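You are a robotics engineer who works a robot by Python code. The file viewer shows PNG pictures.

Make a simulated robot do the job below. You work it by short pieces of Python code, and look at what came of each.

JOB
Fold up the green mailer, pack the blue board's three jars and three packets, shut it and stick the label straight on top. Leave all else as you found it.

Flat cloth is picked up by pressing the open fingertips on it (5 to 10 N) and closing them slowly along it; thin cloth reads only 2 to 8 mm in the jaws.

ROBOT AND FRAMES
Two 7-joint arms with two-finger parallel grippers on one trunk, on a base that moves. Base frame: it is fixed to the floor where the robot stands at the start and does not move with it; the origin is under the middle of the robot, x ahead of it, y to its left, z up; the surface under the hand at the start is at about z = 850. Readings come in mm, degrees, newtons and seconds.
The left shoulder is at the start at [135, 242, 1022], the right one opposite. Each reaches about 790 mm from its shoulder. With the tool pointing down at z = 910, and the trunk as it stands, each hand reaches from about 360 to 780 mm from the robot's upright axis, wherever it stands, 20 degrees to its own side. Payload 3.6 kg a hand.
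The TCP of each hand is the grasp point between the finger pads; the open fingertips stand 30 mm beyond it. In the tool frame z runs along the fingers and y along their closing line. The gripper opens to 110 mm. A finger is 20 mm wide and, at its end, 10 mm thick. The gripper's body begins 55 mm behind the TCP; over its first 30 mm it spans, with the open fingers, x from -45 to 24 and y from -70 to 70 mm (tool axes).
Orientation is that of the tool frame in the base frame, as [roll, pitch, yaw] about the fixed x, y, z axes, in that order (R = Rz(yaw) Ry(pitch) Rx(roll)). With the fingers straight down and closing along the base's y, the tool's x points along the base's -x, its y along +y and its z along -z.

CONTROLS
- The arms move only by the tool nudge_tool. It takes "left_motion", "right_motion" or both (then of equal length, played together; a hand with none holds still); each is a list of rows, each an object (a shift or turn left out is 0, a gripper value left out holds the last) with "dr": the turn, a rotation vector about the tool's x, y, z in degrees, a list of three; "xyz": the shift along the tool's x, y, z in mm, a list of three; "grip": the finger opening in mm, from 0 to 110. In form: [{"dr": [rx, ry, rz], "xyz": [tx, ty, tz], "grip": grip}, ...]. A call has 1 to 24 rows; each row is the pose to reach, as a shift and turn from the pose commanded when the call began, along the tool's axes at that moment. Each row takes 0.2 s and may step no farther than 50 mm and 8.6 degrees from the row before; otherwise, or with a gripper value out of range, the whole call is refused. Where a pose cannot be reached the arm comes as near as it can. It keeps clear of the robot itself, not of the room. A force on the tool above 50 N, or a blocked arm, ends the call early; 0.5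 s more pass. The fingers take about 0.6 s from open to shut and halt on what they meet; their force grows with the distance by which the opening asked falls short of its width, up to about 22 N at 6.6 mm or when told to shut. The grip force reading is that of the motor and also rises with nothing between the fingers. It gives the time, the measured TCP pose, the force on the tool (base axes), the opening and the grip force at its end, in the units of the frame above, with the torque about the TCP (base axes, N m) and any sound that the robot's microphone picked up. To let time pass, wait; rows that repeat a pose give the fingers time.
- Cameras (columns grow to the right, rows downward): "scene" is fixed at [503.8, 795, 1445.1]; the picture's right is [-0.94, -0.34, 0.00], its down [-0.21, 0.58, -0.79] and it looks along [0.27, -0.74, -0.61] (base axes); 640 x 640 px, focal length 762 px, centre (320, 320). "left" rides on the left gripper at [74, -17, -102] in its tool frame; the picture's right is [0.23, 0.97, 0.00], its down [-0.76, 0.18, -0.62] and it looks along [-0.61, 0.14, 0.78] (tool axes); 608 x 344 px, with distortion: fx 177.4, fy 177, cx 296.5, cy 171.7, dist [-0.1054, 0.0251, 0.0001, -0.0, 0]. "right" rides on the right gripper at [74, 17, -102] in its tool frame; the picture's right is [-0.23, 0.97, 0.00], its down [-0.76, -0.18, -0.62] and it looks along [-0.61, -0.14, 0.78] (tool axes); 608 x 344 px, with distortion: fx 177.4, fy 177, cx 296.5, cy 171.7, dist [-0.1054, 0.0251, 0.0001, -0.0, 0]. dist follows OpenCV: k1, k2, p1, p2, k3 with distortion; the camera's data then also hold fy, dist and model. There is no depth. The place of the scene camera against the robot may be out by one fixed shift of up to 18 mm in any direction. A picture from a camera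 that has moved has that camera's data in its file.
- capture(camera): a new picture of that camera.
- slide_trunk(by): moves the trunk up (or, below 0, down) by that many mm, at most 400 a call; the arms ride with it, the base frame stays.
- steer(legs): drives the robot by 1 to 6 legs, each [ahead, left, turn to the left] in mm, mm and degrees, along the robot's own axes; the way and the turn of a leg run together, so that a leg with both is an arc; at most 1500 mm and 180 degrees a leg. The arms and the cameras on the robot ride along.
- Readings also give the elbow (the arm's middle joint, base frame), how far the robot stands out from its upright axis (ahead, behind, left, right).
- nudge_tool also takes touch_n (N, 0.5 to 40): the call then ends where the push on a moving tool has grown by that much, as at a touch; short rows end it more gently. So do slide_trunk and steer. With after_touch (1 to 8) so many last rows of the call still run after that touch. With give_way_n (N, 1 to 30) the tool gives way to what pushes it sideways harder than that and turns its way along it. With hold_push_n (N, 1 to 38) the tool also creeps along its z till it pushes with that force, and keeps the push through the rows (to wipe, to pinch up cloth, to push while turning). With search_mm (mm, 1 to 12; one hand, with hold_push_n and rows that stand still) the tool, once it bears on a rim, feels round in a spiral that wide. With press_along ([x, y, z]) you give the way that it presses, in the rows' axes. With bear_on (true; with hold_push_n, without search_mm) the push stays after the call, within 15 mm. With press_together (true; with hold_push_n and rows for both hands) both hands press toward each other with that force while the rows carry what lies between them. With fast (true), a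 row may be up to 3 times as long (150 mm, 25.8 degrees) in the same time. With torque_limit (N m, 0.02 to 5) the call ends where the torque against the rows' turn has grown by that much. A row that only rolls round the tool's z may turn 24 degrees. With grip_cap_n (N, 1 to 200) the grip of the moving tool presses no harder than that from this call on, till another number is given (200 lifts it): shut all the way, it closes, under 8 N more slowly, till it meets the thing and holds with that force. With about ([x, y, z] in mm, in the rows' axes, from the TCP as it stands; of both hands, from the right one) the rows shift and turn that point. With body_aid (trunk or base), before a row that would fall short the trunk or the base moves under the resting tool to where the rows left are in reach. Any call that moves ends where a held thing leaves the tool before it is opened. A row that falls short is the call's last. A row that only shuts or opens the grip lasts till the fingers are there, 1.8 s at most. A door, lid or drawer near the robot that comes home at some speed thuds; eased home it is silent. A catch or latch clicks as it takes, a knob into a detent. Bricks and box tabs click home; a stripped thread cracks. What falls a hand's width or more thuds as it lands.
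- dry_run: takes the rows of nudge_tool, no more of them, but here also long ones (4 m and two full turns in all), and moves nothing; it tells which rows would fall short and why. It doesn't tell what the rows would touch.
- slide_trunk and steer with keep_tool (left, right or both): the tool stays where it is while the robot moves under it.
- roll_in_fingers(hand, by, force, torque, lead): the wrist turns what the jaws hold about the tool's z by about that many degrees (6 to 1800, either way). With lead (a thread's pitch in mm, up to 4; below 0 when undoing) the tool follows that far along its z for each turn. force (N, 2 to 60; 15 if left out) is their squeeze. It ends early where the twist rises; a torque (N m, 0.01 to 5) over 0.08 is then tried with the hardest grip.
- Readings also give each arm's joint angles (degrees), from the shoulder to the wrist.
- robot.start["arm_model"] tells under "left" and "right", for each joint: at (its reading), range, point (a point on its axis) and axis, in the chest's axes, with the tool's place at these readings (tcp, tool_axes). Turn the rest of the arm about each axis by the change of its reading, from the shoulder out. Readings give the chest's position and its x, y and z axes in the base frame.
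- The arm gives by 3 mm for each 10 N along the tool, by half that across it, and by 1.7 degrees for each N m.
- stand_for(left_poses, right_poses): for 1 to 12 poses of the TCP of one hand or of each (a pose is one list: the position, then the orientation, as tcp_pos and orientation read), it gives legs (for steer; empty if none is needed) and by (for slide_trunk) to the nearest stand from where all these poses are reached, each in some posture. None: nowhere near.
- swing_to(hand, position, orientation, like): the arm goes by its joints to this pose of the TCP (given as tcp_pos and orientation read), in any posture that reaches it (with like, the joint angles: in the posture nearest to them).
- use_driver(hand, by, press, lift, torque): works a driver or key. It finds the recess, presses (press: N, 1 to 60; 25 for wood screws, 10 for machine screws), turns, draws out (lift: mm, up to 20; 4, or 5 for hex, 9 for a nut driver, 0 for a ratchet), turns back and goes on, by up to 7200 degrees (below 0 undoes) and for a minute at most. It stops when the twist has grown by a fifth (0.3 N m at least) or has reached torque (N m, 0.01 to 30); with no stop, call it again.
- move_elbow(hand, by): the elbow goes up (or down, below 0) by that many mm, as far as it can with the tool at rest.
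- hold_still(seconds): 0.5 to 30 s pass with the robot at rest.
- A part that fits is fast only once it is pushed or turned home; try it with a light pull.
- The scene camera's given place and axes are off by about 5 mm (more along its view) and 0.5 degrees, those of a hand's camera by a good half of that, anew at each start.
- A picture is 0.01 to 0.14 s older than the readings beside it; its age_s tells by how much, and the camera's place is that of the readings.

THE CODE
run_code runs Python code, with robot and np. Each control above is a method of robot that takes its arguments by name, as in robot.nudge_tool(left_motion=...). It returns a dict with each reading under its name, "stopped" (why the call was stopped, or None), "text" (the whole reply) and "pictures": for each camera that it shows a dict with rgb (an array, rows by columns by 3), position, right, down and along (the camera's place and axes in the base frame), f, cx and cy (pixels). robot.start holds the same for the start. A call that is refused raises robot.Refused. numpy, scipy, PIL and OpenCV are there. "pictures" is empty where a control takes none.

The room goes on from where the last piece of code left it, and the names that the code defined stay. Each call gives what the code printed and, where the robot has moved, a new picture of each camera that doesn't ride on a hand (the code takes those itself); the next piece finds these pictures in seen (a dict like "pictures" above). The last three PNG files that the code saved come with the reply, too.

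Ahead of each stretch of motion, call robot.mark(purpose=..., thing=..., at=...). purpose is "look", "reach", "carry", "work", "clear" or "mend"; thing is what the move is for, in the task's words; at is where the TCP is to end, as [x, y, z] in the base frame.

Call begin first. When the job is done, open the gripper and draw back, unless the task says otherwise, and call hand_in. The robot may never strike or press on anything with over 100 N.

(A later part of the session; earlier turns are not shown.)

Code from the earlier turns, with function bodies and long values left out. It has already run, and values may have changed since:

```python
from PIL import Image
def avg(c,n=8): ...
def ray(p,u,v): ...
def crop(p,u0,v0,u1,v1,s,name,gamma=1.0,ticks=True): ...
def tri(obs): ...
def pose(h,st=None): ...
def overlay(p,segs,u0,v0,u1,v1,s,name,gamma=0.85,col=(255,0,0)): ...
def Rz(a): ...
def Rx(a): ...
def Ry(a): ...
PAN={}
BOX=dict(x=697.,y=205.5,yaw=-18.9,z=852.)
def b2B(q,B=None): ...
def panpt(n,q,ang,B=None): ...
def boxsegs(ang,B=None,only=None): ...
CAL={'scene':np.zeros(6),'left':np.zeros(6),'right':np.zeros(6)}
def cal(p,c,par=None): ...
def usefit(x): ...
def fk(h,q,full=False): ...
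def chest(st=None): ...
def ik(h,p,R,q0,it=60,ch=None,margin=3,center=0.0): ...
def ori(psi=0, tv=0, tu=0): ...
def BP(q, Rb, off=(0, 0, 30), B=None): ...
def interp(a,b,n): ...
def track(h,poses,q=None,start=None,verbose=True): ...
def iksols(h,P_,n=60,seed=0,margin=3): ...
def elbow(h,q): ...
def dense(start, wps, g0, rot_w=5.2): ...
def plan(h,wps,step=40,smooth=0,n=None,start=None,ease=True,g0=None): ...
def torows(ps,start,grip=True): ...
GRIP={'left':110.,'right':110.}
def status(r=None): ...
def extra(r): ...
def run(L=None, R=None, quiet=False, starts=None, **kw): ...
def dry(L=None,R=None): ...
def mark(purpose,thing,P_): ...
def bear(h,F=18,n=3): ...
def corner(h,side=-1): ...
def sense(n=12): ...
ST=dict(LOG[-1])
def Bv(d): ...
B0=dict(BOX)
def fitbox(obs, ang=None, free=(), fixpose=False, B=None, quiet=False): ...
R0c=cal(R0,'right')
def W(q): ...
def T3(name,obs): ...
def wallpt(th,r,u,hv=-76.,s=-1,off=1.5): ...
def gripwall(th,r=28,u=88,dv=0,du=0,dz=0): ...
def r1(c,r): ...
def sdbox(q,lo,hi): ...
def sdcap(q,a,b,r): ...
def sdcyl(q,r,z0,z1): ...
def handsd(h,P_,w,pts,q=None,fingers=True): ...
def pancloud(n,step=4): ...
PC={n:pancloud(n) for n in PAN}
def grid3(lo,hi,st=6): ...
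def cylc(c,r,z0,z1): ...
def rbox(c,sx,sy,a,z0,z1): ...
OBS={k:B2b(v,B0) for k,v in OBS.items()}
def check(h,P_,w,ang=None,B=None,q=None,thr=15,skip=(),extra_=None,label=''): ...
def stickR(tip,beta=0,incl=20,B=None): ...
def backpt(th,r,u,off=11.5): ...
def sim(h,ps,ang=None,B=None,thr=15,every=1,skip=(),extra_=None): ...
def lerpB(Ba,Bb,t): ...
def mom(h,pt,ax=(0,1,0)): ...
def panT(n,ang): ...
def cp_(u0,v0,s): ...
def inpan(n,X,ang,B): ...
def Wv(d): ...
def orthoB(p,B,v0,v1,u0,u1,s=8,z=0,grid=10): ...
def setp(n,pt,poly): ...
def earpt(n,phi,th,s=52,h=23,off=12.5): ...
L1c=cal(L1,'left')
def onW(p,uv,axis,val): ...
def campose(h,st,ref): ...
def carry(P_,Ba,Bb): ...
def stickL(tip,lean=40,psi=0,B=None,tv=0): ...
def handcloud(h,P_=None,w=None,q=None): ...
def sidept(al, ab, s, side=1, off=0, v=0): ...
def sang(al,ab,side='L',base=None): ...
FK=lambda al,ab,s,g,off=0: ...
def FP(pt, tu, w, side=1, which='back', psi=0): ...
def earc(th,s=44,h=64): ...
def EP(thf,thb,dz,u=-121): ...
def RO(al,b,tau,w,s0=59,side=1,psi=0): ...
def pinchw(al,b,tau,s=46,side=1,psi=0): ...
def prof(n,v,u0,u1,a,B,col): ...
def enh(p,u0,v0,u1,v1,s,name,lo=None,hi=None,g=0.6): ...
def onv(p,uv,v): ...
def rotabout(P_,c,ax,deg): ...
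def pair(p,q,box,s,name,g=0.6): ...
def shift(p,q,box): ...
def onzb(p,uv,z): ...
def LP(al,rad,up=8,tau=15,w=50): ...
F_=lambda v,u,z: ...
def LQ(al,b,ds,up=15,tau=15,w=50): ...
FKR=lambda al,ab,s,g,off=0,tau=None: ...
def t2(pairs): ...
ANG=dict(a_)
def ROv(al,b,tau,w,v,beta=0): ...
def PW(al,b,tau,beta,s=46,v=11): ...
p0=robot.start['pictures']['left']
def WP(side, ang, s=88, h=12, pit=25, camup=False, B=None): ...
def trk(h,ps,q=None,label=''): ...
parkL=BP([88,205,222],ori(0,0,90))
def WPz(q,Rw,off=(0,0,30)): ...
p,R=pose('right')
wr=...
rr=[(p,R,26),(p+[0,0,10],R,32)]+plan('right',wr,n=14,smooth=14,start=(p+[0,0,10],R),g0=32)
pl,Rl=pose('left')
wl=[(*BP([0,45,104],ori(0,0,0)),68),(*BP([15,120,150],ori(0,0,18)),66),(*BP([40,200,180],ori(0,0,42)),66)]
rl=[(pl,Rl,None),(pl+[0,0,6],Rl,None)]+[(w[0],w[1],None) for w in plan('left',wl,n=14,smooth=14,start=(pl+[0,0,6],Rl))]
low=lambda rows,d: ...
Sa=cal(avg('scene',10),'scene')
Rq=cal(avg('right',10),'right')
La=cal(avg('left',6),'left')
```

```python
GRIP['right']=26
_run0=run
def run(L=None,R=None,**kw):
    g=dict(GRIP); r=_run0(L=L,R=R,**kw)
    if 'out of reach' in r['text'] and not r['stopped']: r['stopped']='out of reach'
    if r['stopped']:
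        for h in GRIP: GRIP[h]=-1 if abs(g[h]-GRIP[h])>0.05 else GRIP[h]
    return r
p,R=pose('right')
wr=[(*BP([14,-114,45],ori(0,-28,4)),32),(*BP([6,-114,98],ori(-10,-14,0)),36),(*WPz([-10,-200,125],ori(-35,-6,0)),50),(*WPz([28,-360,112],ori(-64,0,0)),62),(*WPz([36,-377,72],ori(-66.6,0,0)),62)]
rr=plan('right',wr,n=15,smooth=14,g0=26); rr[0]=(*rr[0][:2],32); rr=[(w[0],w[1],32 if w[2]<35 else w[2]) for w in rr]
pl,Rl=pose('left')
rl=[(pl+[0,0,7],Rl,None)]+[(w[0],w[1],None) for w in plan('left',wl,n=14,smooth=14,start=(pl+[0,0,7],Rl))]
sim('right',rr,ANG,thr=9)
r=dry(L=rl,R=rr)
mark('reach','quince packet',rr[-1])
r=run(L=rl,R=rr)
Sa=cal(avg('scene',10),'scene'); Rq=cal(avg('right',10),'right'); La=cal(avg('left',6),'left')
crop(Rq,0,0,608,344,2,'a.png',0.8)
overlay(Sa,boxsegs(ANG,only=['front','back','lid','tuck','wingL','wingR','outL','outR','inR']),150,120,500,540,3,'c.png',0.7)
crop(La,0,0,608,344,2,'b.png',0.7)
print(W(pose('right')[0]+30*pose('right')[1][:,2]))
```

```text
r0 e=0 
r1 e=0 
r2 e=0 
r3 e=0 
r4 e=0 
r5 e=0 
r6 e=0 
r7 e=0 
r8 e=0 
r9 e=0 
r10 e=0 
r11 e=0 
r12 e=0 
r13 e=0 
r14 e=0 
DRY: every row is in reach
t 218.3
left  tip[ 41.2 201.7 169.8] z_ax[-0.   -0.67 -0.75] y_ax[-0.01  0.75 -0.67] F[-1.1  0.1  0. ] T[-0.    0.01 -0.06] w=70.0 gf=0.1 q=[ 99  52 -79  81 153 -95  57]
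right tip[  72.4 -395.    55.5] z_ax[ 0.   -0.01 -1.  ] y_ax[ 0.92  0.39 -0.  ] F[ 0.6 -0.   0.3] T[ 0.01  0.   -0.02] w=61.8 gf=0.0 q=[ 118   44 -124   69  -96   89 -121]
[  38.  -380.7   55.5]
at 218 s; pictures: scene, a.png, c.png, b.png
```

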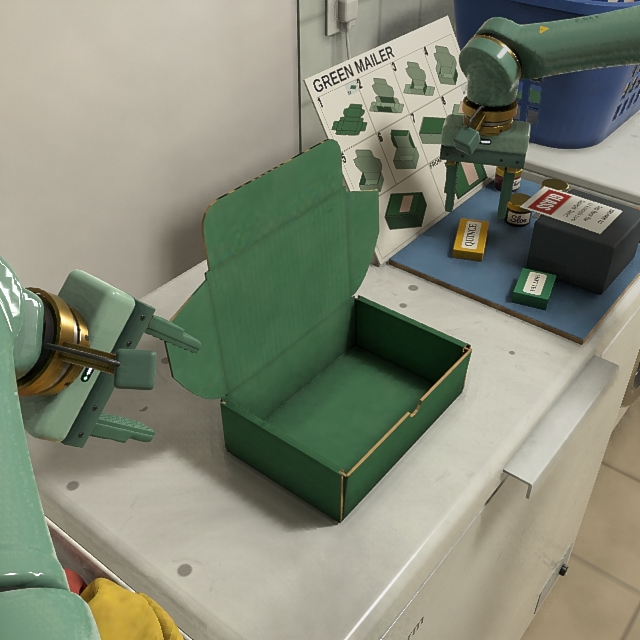

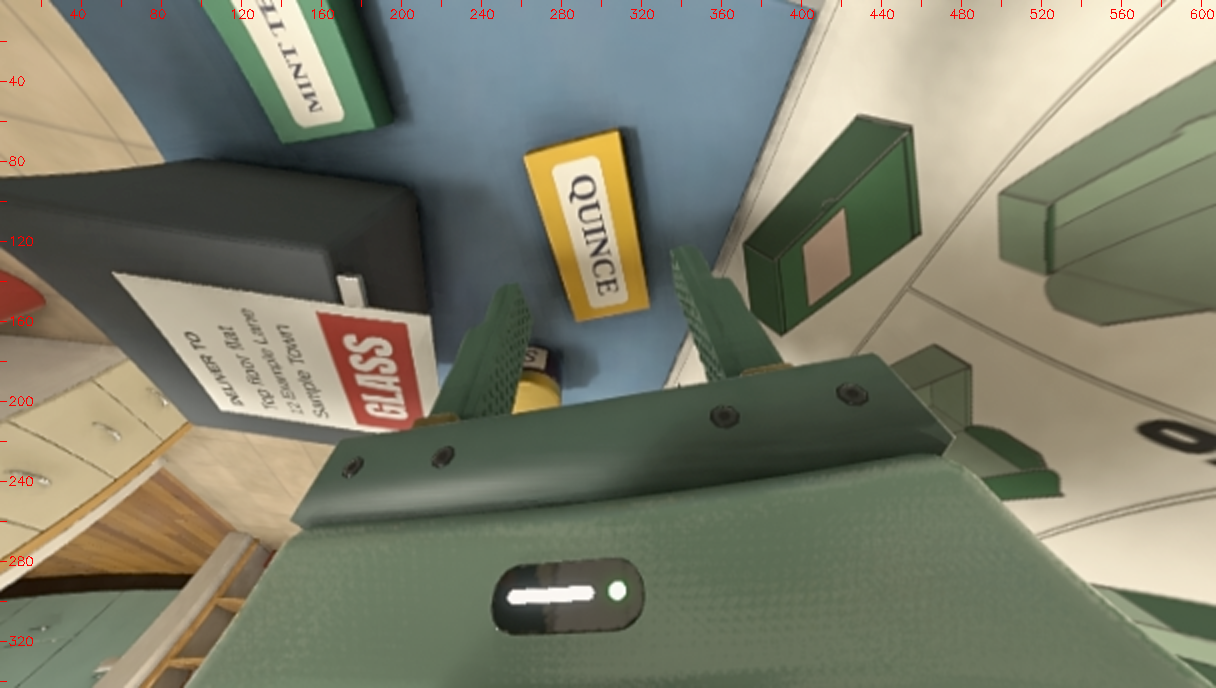

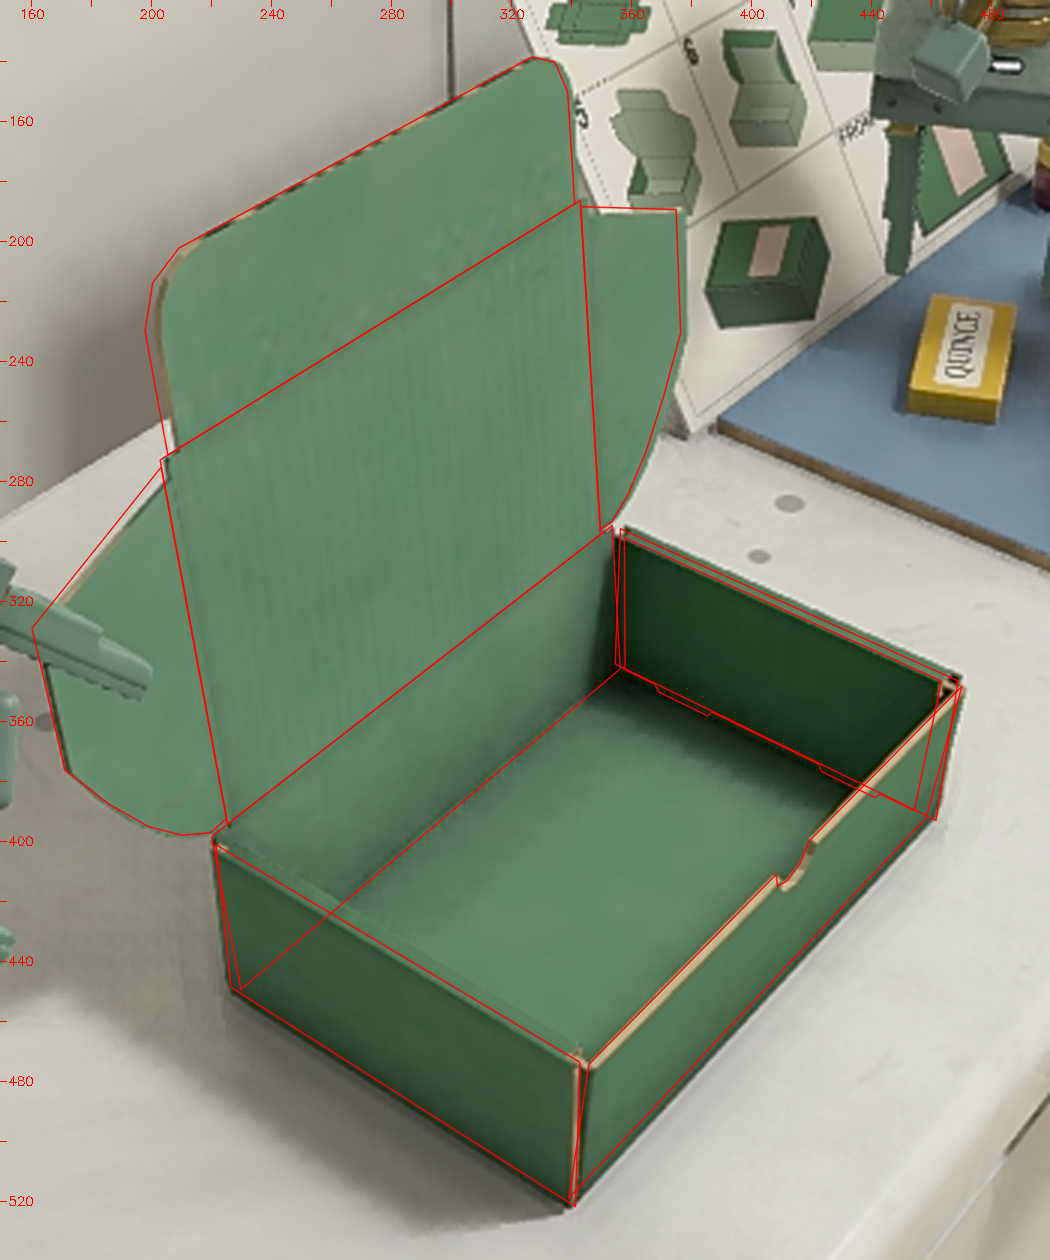

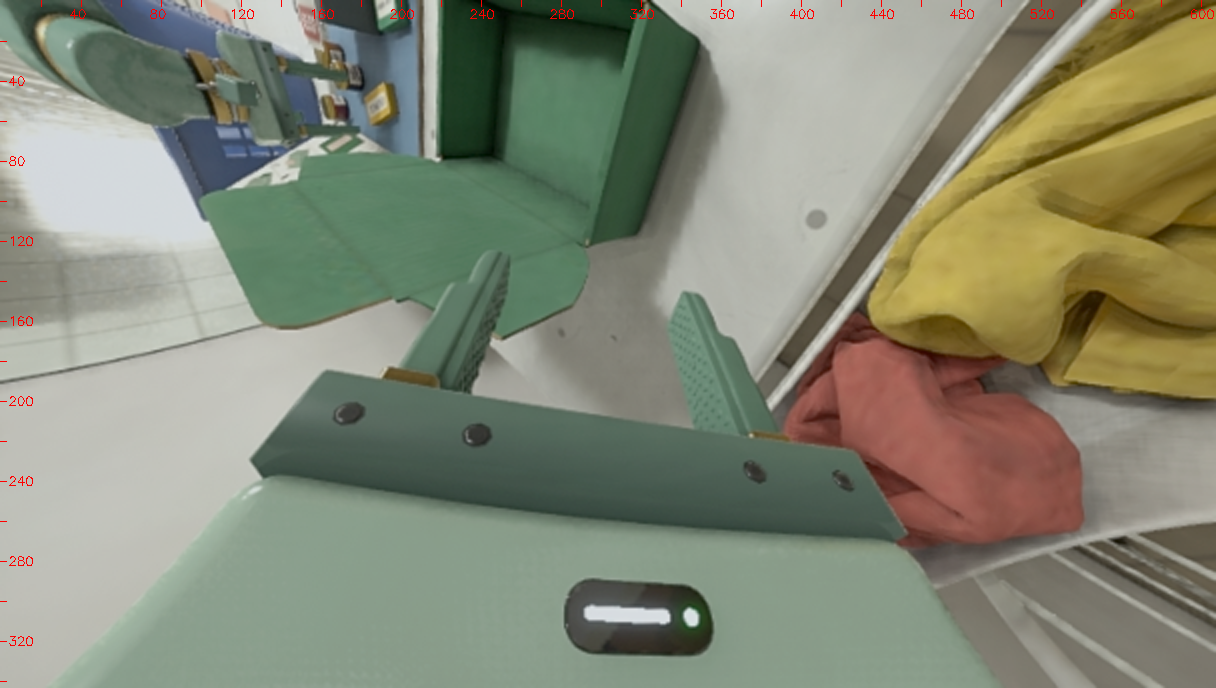

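```python
crop(Sa,440,150,640,320,6,'a.png',0.8); crop(Rq,40,0,340,220,4,'b.png',0.8)
```

```text
at 218 s; pictures: a.png, b.png
```

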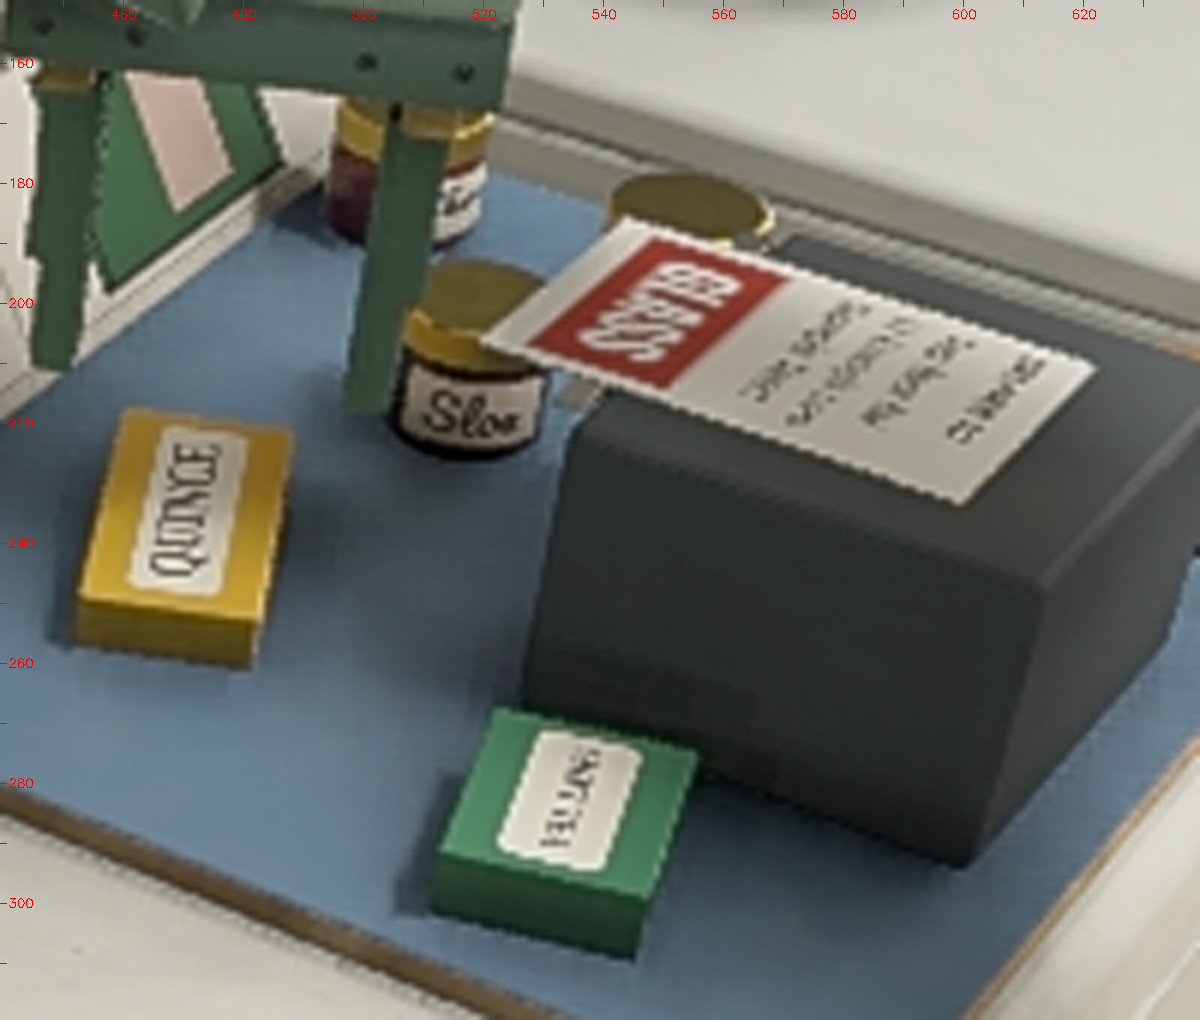

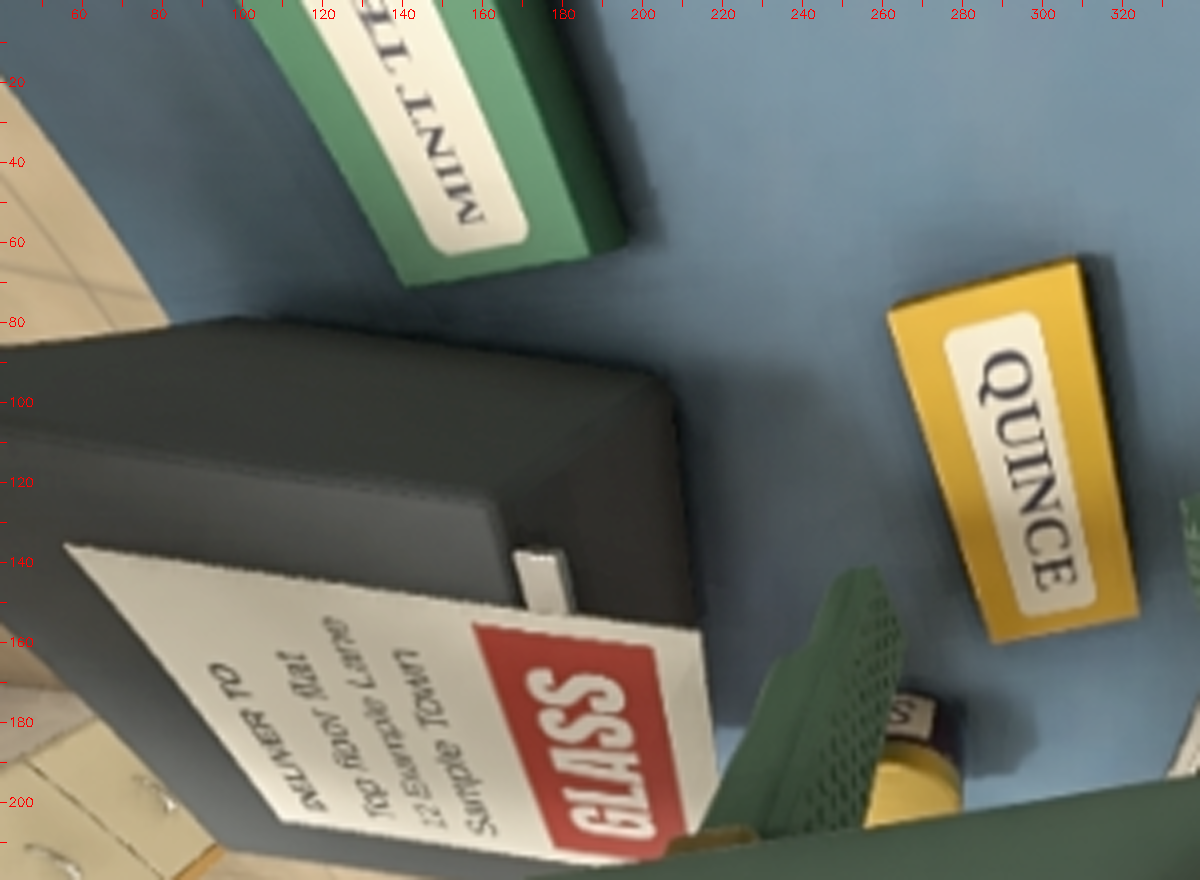

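```python
cs=cp_(440,150,6); cr=cp_(40,0,4)
def T(name,pairs):
    X,e=tri(pairs); print(name,W(X),np.round(e,1)); return W(X)
Q=[T('q fl',[(Sa,cs(79,595)),(Rq,cr(1078,260))]),T('q nl',[(Sa,cs(259,619)),(Rq,cr(888,311))]),T('q nr',[(Sa,cs(295,430)),(Rq,cr(993,643))]),T('q fr',[(Sa,cs(127,409)),(Rq,cr(1139,614))])]
Q=np.array(Q); print(Q.mean(0),[round(float(np.linalg.norm(Q[i,:2]-Q[(i+1)%4,:2])),1) for i in range(4)])
d=(Q[3]+Q[2]-Q[0]-Q[1]); print('psi',np.degrees(np.arctan2(d[0],-d[1]))-90)
T('m fr',[(Sa,cs(498,708)),(Rq,cr(590,257))]); T('m nr',[(Sa,cs(700,753)),(Rq,cr(405,287))])
T('lab fl',[(Sa,cs(481,343)),(Rq,cr(700,631))]); T('lab nl',[(Sa,cs(961,505)),(Rq,cr(63,544))]); T('lab nr',[(Sa,cs(1098,368)),(Rq,cr(282,820))])
T('bar l',[(Sa,cs(556,401)),(Rq,cr(563,550))]); T('disp fl',[(Sa,cs(572,432)),(Rq,cr(492,503))])
for n,uv,z in(('mint fl',cs(437,852),26),('mint nl',cs(648,897),26),('mint fr',cs(498,708),26),('mint nr',cs(700,753),26),('q bot',cs(250,668),6),('sloe top',cs(479,297),48),('honey top',cs(690,206),48),('lab fr',cs(624,217),84.5)): print(n,onW(Sa,uv,2,z))
```

```text
q fl [  35.2 -324.1   24.2] [0.4 0.4]
q nl [  -2.7 -340.7   24.6] [0.3 0.3]
q nr [  32.5 -422.6   24.7] [0.5 0.5]
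q fr [  70.7 -406.5   23.8] [0.3 0.3]
[  33.92 -373.48   24.32] [41.4, 89.1, 41.5, 89.7]
psi -66.71728712789746
m fr [ -64.5 -338.2   27.5] [0.7 0.7]
m nr [-107.3 -349.6   27.4] [0.4 0.4]
lab fl [ -24.6 -387.4   84.4] [0.2 0.2]
lab nl [-138.2 -386.8   85.6] [0.6 0.6]
lab nr [-138.7 -462.9   85.9] [0.8 0.8]
bar l [ -48.7 -375.8   82.9] [0.3 0.3]
disp fl [ -57.9 -367.    83.3] [1. 1.]
mint fl [ -79. -281.   26.]
mint nl [-121. -294.   26.]
mint fr [ -63. -339.   26.]
mint nr [-106. -351.   26.]
q bot [   1. -348.    6.]
sloe top [  12. -471.   48.]
honey top [  -8. -548.   48.]
lab fr [ -23. -463.   84.]
at 218 s; pictures: none, as the robot has not moved
```

```python
def go(rows,purpose,thing,h='right',chk=True,skip=(),thr=8,ang=None,**kw):
    k={'R' if h=='right' else 'L':rows}
    if chk:
        q=np.array(ST[h+'_joint angles']); cur=pose(h); g=ST[h+'_width']; bad=[]
        oh='left' if h=='right' else 'right'; cl=dict(OBS); cl.update({n:panpt(n,PC[n],ang or ANG) for n in PAN}); cl['other']=handcloud(oh)
        for i,w in enumerate(rows):
            for x_ in interp(cur,w[:2],2): q,e=ik(h,*x_,q,center=0.1)
            cur=w[:2]; g=w[2] if len(w)>2 and w[2] is not None else g
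            for n,pts in cl.items():
                if n in skip: continue
                near=pts[np.linalg.norm(pts-w[0],axis=1)<600]
                if len(near):
                    bad+=[(i,n,kk,round(d)) for kk,d in handsd(h,w,g,near,q).items() if d<thr and not(kk=='fing' and n in('board','base','table') and d>0.5)]
        if bad: print('near:',bad)
        if any(b[3]<1 for b in bad): print('NOT RUN'); return None
        r=robot.dry_run(**{h+'_motion':torows(rows if len(rows)<=24 else [rows[int(round(i))] for i in np.linspace(0,len(rows)-1,24)],pose(h))})
        if 'every row' not in r['text']: print(r['text']); print('NOT RUN'); return None
    mark(purpose,thing,rows[-1]); r=run(**k,quiet=True,**kw); p,R=pose(h)
    print(purpose,thing,'t',r['time'],'tipW',W(p+30*R[:,2]),'box',b2B(p+30*R[:,2]).round(1),'w',r[h+'_width'],'gf',r[h+'_gripper_force'],'F',(Rz(-BOX['yaw'])@np.array(r[h+'_contact_force'])).round(1),np.round(r[h+'_joint angles']).astype(int))
    return None if r['stopped'] else r
def keepg(rows,g=None): return [(w[0],w[1],g) for w in rows]
P0=WPz([33.9,-373.5,9],ori(-66.7,0,0))
rr=plan('right',[(*WPz([33.9,-373.5,35],ori(-66.7,0,0)),58),(*P0,55)],n=4,smooth=3); rr=keepg(rr[:2],62)+keepg(rr[2:],55)+[(*P0,37),(*P0,37)]
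r=go(rr,'reach','quince packet',skip=('quince',))
if r and 38<ST['right_width']<43:
    wp=[WPz([30,-372,55],ori(-67,0,0)),WPz([-20,-330,108],ori(-76,0,0)),BP([-31,-120,112],ori(-90,0,0)),BP([-31,46,105],ori(-90,0,0)),BP([-31,50,50],ori(-90,0,0)),BP([-31,50,4],ori(-90,0,0))]
    rr=keepg(plan('right',wp,step=42,smooth=14)); print(len(rr))
    r=go(rr,'carry','quince packet',skip=('quince',),thr=10)
Sa=cal(avg('scene',4),'scene'); Ra=cal(avg('right',4),'right'); crop(Ra,0,0,608,344,2,'a.png',0.7)
```

```text
reach quince packet t 221.0 tipW [  31.7 -373.9   11.8] box [  66.2 -388.2   11.8] w 41.5 gf 12.9 F [ 0.3 -0.9 -0.8] [ 113   45 -123   70  -97   83 -117]
16
near: [(14, 'front', 'fing', 10), (15, 'front', 'fing', 8)]
carry quince packet t 224.6 tipW [-66.6  66.8   3.8] box [-29.   53.1   3.8] w 41.5 gf 12.7 F [ 1.4 -0.9  7.3] [ 108   -5 -113   73 -100   83  -39]
at 225 s; pictures: scene, a.png
```

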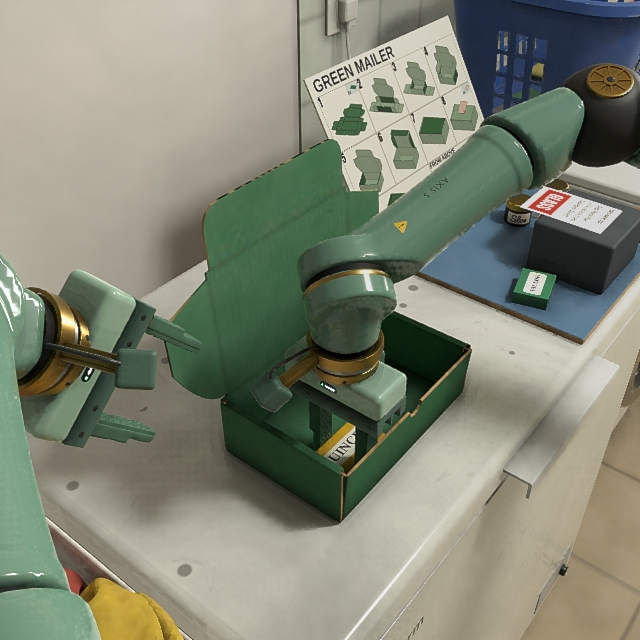

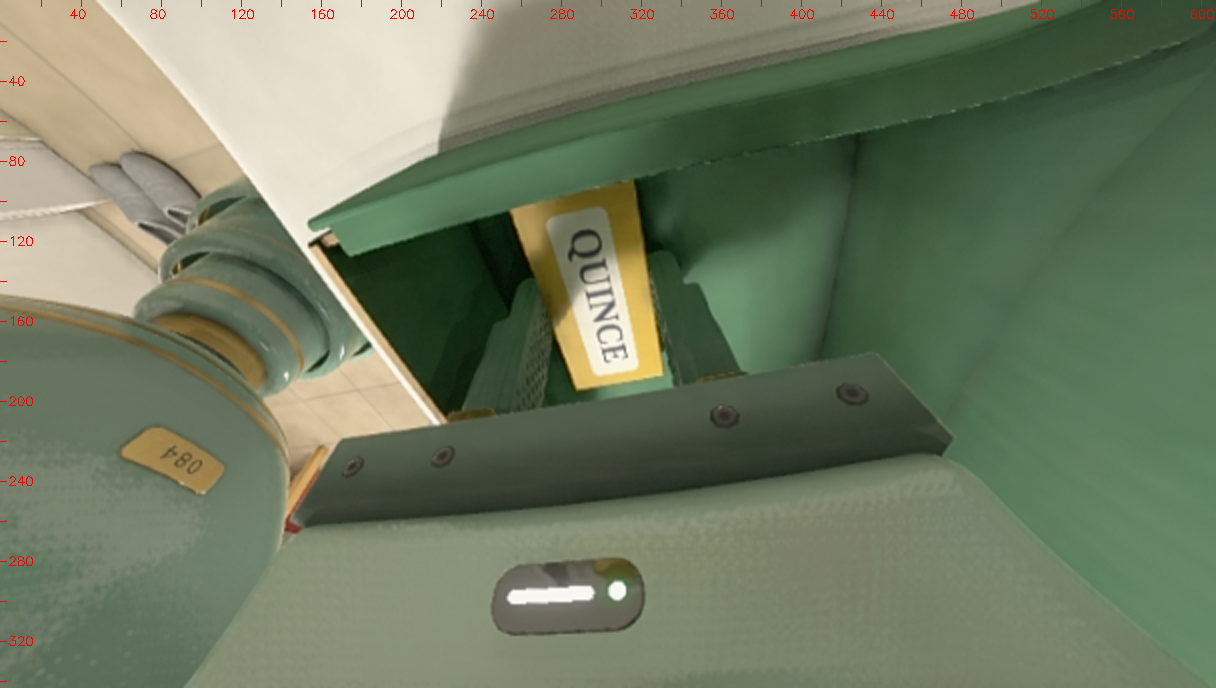

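```python
for k in('quince',): OBS.pop(k,None)
p,R=pose('right')
wp=[(*BP([-29,53,70],ori(-90,0,0)),48),(*BP([-29,30,108],ori(-90,0,0)),50),(*BP([-20,-200,125],ori(-72,0,0)),58),(*WPz([8,-440,120],ori(-47,0,0)),62),(*WPz([12,-471,108],ori(-45,0,0)),62),(*WPz([12,-471,74],ori(-45,0,0)),62)]
rr=[(p,R,48)]+plan('right',wp,step=44,smooth=12,g0=48); rr=[(w[0],w[1],48 if w[2]<53 else (56 if w[2]<60 else 62)) for w in rr]; print(len(rr))
r=go(rr,'reach','sloe jar')
Sa=cal(avg('scene',6),'scene'); Rs=cal(avg('right',10),'right'); crop(Rs,0,0,608,344,2,'a.png',0.8); crop(Sa,440,120,640,290,6,'b.png',0.8)
```

```text
18
near: [(0, 'front', 'fing', 7)]
reach sloe jar t 229.4 tipW [  14.  -474.1   67.6] box [  47.7 -488.3   67.6] w 62.3 gf 0.0 F [0.6 0.5 0.7] [ 121   53 -127   65  -97   92 -157]
at 229 s; pictures: scene, a.png, b.png
```

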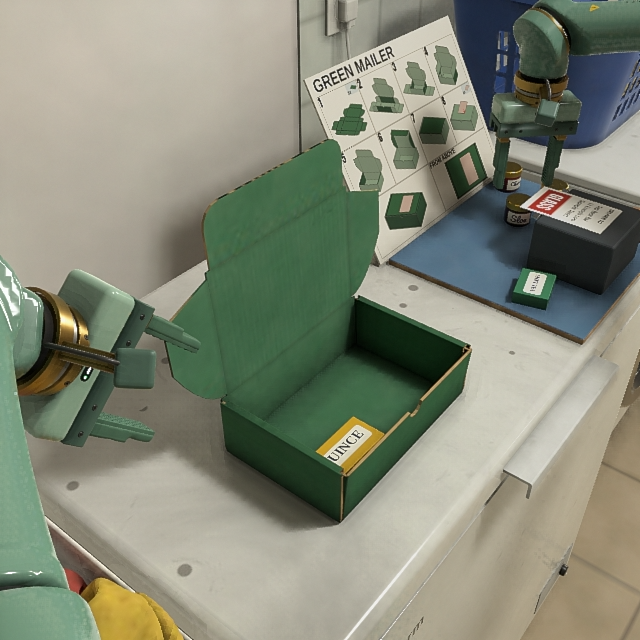

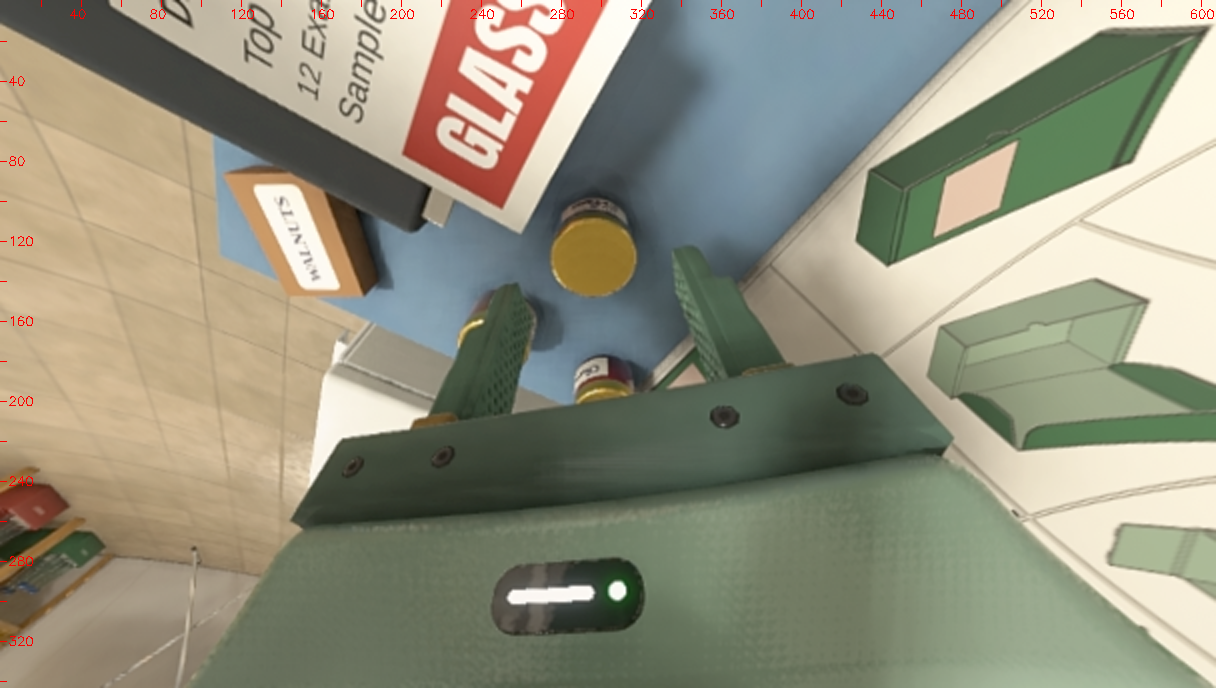

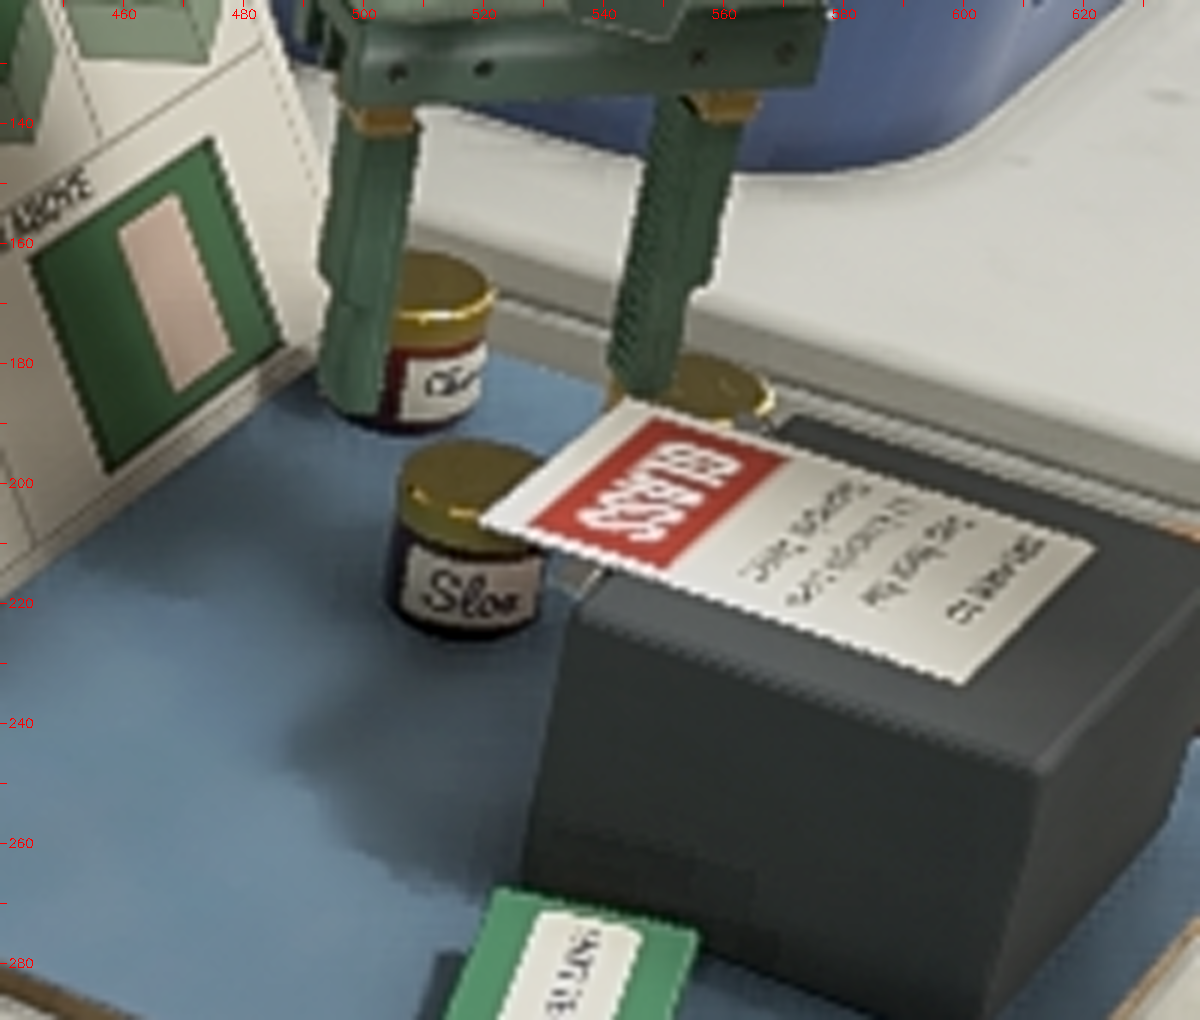

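```python
cs=cp_(440,120,6); c2=cp_(0,0,2)
S=T('sloe',[(Sa,cs(477,477)),(Rs,c2(593,257))])
print([onW(Rs,c2(*uv),2,S[2]) for uv in((551,258),(636,256),(594,218),(592,297))])
crop(Rs,100,70,210,160,9,'a.png',0.8); crop(R0c,80,50,150,125,12,'b.png',0.8)
print(ST['right_joint angles'])
```

```text
sloe [  10.4 -471.9   47.3] [2.4 2.4]
[array([  -8., -483.,   47.]), array([  25., -461.,   47.]), array([  -1., -457.,   47.]), array([  19., -491.,   47.])]
[121.2, 52.6, -127.3, 64.6, -96.7, 92.1, -156.8]
at 229 s; pictures: a.png, b.png
```

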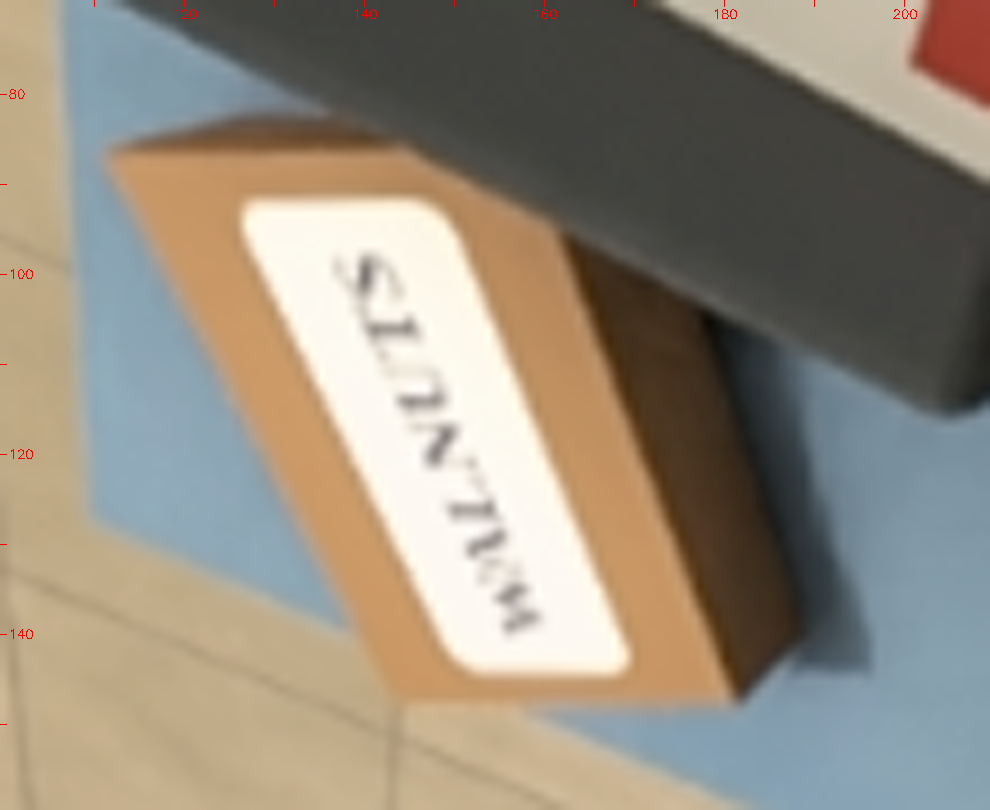

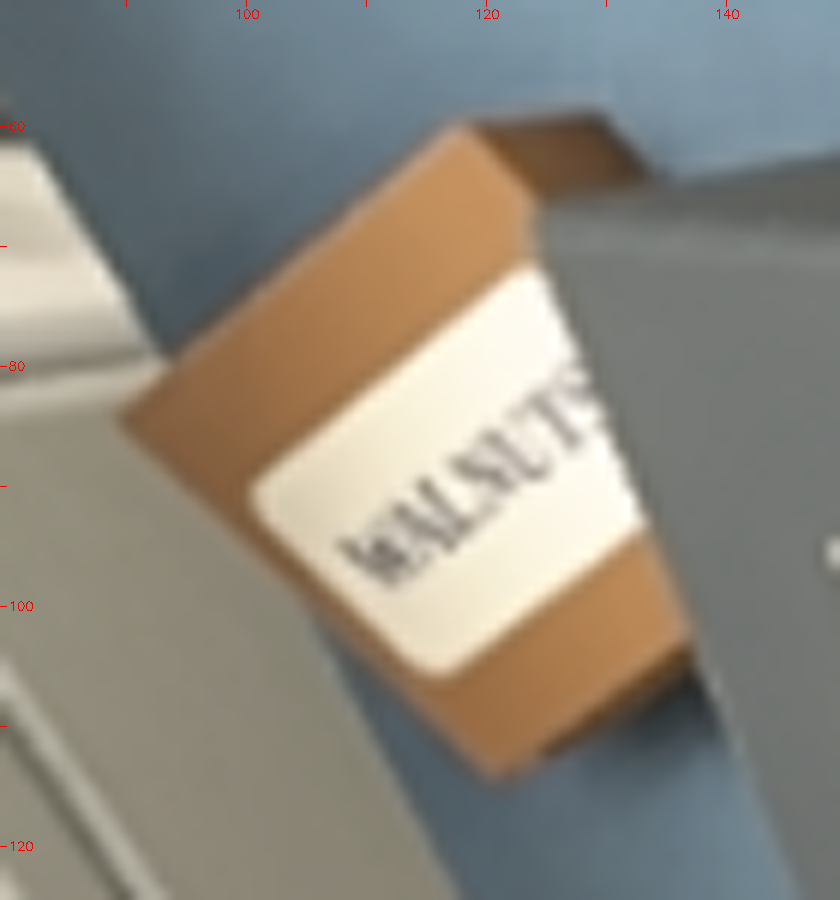

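```python
ca=cp_(100,70,9); cb=cp_(80,50,12)
Wn=np.array([T('w n',[(Rs,ca(104,154)),(R0c,cb(461,122))]),T('w r',[(Rs,ca(398,706)),(R0c,cb(118,420))]),T('w f',[(Rs,ca(738,705)),(R0c,cb(501,780))])])
T('w n bot',[(Rs,ca(240,118)),(R0c,cb(600,108))])
print(np.linalg.norm(Wn[0]-Wn[1]),np.linalg.norm(Wn[1]-Wn[2]),(Wn[0]+Wn[2])/2)
for z in(28,32,36): print(z,[onW(Rs,ca(*uv),2,z)[:2] for uv in((104,154),(398,706),(738,705))],onW(Rs,ca(806,637),2,6)[:2],onW(Rs,ca(240,118),2,6)[:2])
o=[ray(Rs,*c2(*uv)) for uv in((551,258),(636,256),(594,218),(592,297))]
for z in(45,47,49): 
    P_=np.array([b2B(a+d*(B0['z']+z-a[2])/d[2],B0) for a,d in o]); print(z,P_.mean(0).round(1),np.linalg.norm(P_[0]-P_[1]).round(1),np.linalg.norm(P_[2]-P_[3]).round(1))
print(onW(Rs,c2(523,233),2,85),onW(Rs,c2(443,227),2,83))
```

```text
w n [-163.5 -533.4   32.1] [0.5 0.5]
w r [-129.  -591.4   32.8] [0.2 0.2]
w f [ -87.6 -566.3   33.5] [0.4 0.4]
w n bot [-163.5 -533.1   13.5] [0.2 0.2]
67.48881388793257 48.419624120804585 [-125.55 -549.85   32.8 ]
28 [array([-166., -536.]), array([-132., -596.]), array([ -89., -571.])] [ -90. -573.] [-169. -538.]
32 [array([-163., -533.]), array([-129., -592.]), array([ -88., -567.])] [ -90. -573.] [-169. -538.]
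36 [array([-160., -530.]), array([-127., -588.]), array([ -87., -564.])] [ -90. -573.] [-169. -538.]
45 [   9.1 -474.1   45. ] 40.4 40.8
47 [   8.7 -473.3   47. ] 39.9 40.3
49 [   8.2 -472.5   49. ] 39.4 39.8
[ -26. -463.   85.] [ -51. -477.   83.]
at 229 s; pictures: none, as the robot has not moved
```

```python
OBS.pop('sloe',None)
P0=WPz([9.5,-472.5,26],ori(-45,0,0))
rr=plan('right',[WPz([9.5,-472.5,52],ori(-45,0,0)),P0],n=4,smooth=3); rr=keepg(rr[:2],62)+keepg(rr[2:],55)+[(*P0,34),(*P0,34)]
r=go(rr,'reach','sloe jar')
if r and 37<ST['right_width']<46:
    p,R=pose('right'); tw=W(p+30*R[:,2]); zp=tw[2]-7.5
    wp=[WPz([tw[0]+1,tw[1],112],ori(-45,0,0)),WPz([-10,-400,135],ori(-55,0,0)),BP([-31,-180,130],ori(-85,0,0)),BP([-32,-28,120],ori(-90,0,0)),BP([-32,-24,65],ori(-90,0,0)),BP([-32,-24,zp],ori(-90,0,0))]
    rr=keepg(plan('right',wp,step=42,smooth=12)); print(len(rr),[W(w[0]+30*w[1][:,2]).round().tolist() for w in rr[:5]])
    r=go(rr,'carry','sloe jar',thr=10)
Ra=cal(avg('right',4),'right'); crop(Ra,0,0,608,344,2,'a.png',0.7)
```

```text
reach sloe jar t 231.2 tipW [   9.8 -473.3   28.1] box [  43.6 -487.4   28.1] w 39.2 gf 15.6 F [-0.3  0.1  1.9] [ 116   53 -126   66  -96   86 -153]
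17 [[10.0, -473.0, 53.0], [10.0, -473.0, 93.0], [5.0, -452.0, 118.0], [-6.0, -415.0, 130.0], [-16.0, -376.0, 134.0]]
near: [(16, 'front', 'fing', 10)]
  >> stopped in row 8 (right hand): the held thing left the tool; the commanded pose is now the measured one ['stopped in row 8 (right hand): the held thing left the tool; the commanded pose is now the measured one']
carry sloe jar t 233.2 tipW [ -29.6 -315.6  131.5] box [   5.3 -329.5  131.5] w 34.2 gf 0.1 F [-0.3 -0.2 -0.1] [ 130   50 -120   94 -103   99 -107]
at 233 s; pictures: scene, a.png
```

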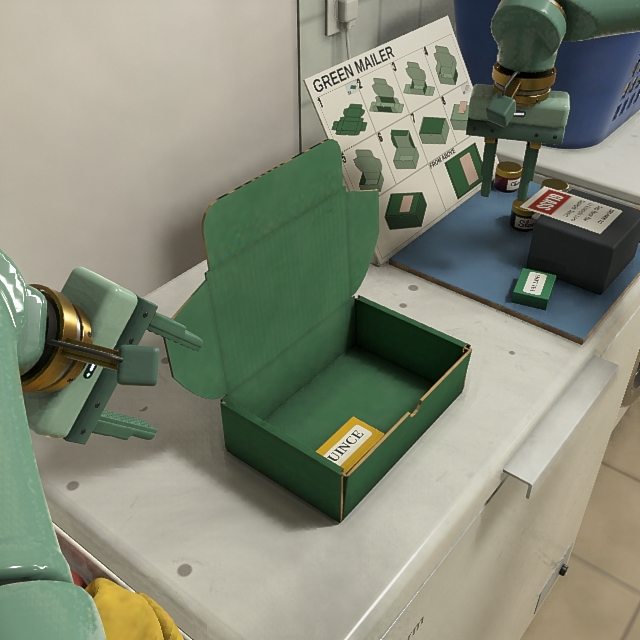

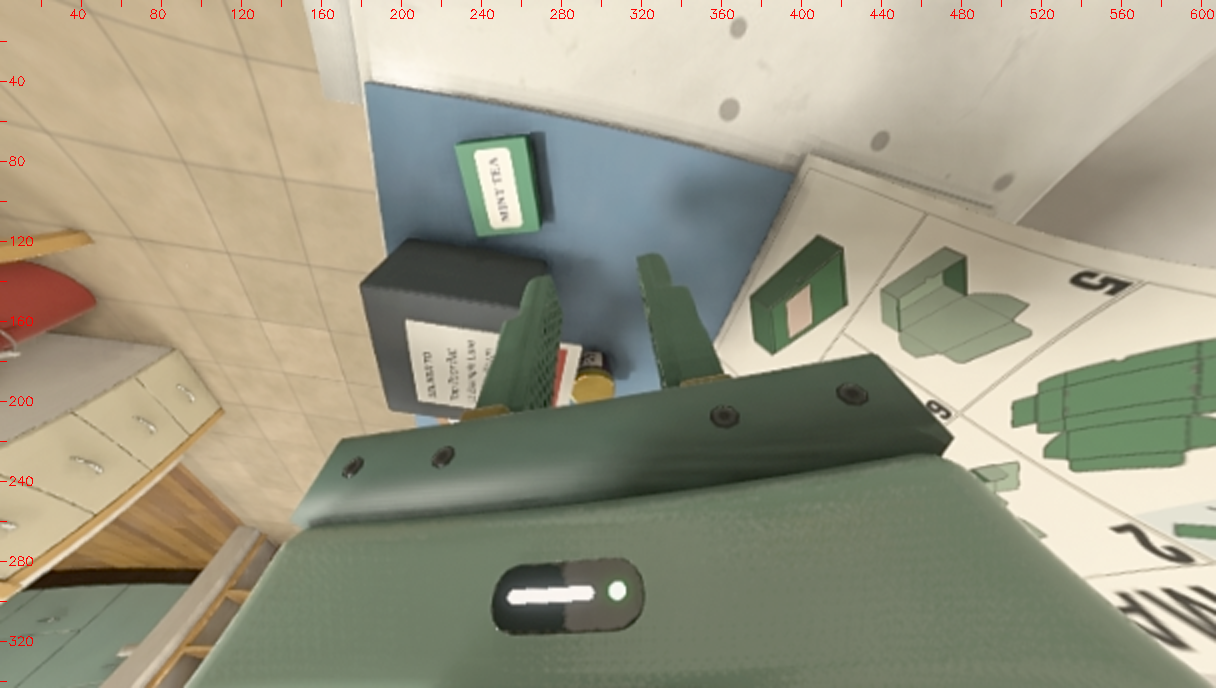

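```python
import inspect
S=avg('scene',6); Rr=avg('right',6)
Image.fromarray(S['rgb']).save('s.png')
crop(Rr,0,0,608,344,2,'r.png')
status()
```

```text
left  tip[ 42.5 199.4 170.4] z_ax[-0.01 -0.66 -0.75] y_ax[-0.    0.75 -0.66] F[-0.5 -0.5 -0.2] T[-0.03 -0.02  0.02] w=70.0 gf=0.0 q=[ 99  52 -79  80 153 -95  57]
right tip[   5.3 -329.5  131.5] z_ax[ 0. -0. -1.] y_ax[0.91 0.41 0.  ] F[-0.3 -0.2 -0.1] T[ 0.03 -0.02 -0.02] w=34.2 gf=0.1 q=[ 130   50 -120   94 -103   99 -107]
at 233 s; pictures: s.png, r.png
```

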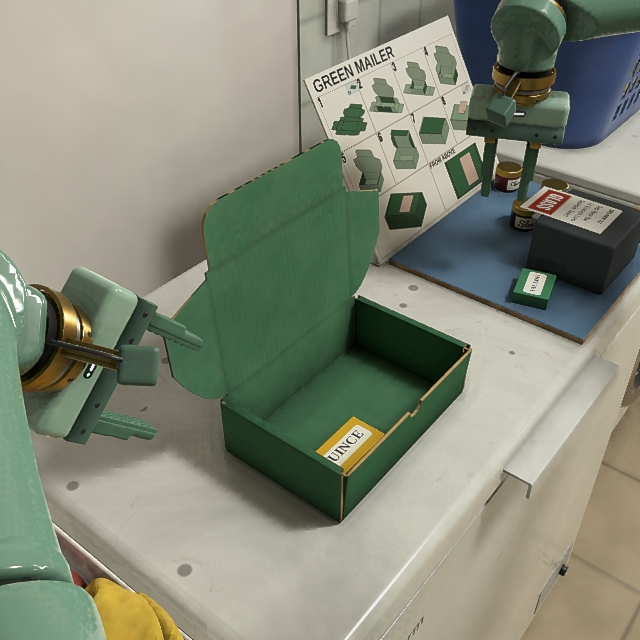

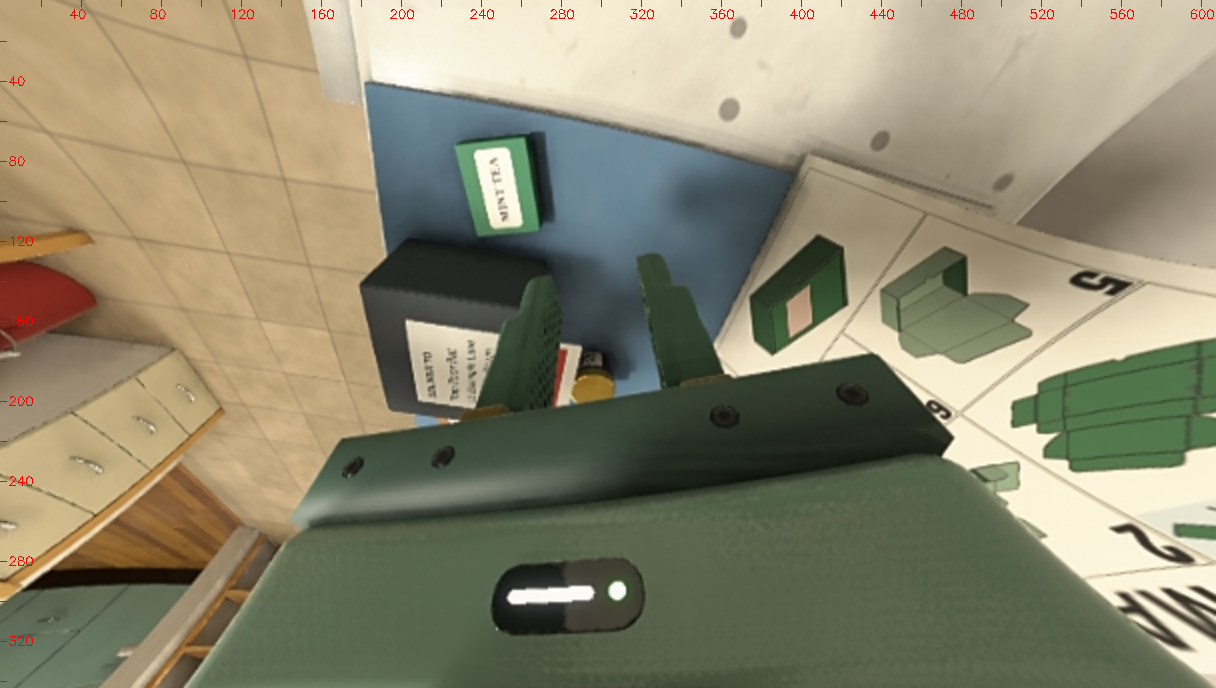

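```python
Sc=cal(S,'scene'); Rc=cal(Rr,'right')
crop(Sc,470,140,640,270,6,'s.png',gamma=0.8)
crop(Rc,250,150,340,215,12,'r.png',gamma=0.8)
crop(Sa,470,140,640,270,6,'s0.png',gamma=0.8)
print(CAL)
```

```text
{'scene': array([  4.26,   2.83, -12.27,  -0.03,   0.  ,  -0.17]), 'left': array([ 0.13, -0.76,  0.14,  0.12,  0.21, -0.05]), 'right': array([-1.75,  2.39,  0.44,  0.02, -0.02, -0.1 ])}
at 233 s; pictures: s.png, r.png, s0.png
```

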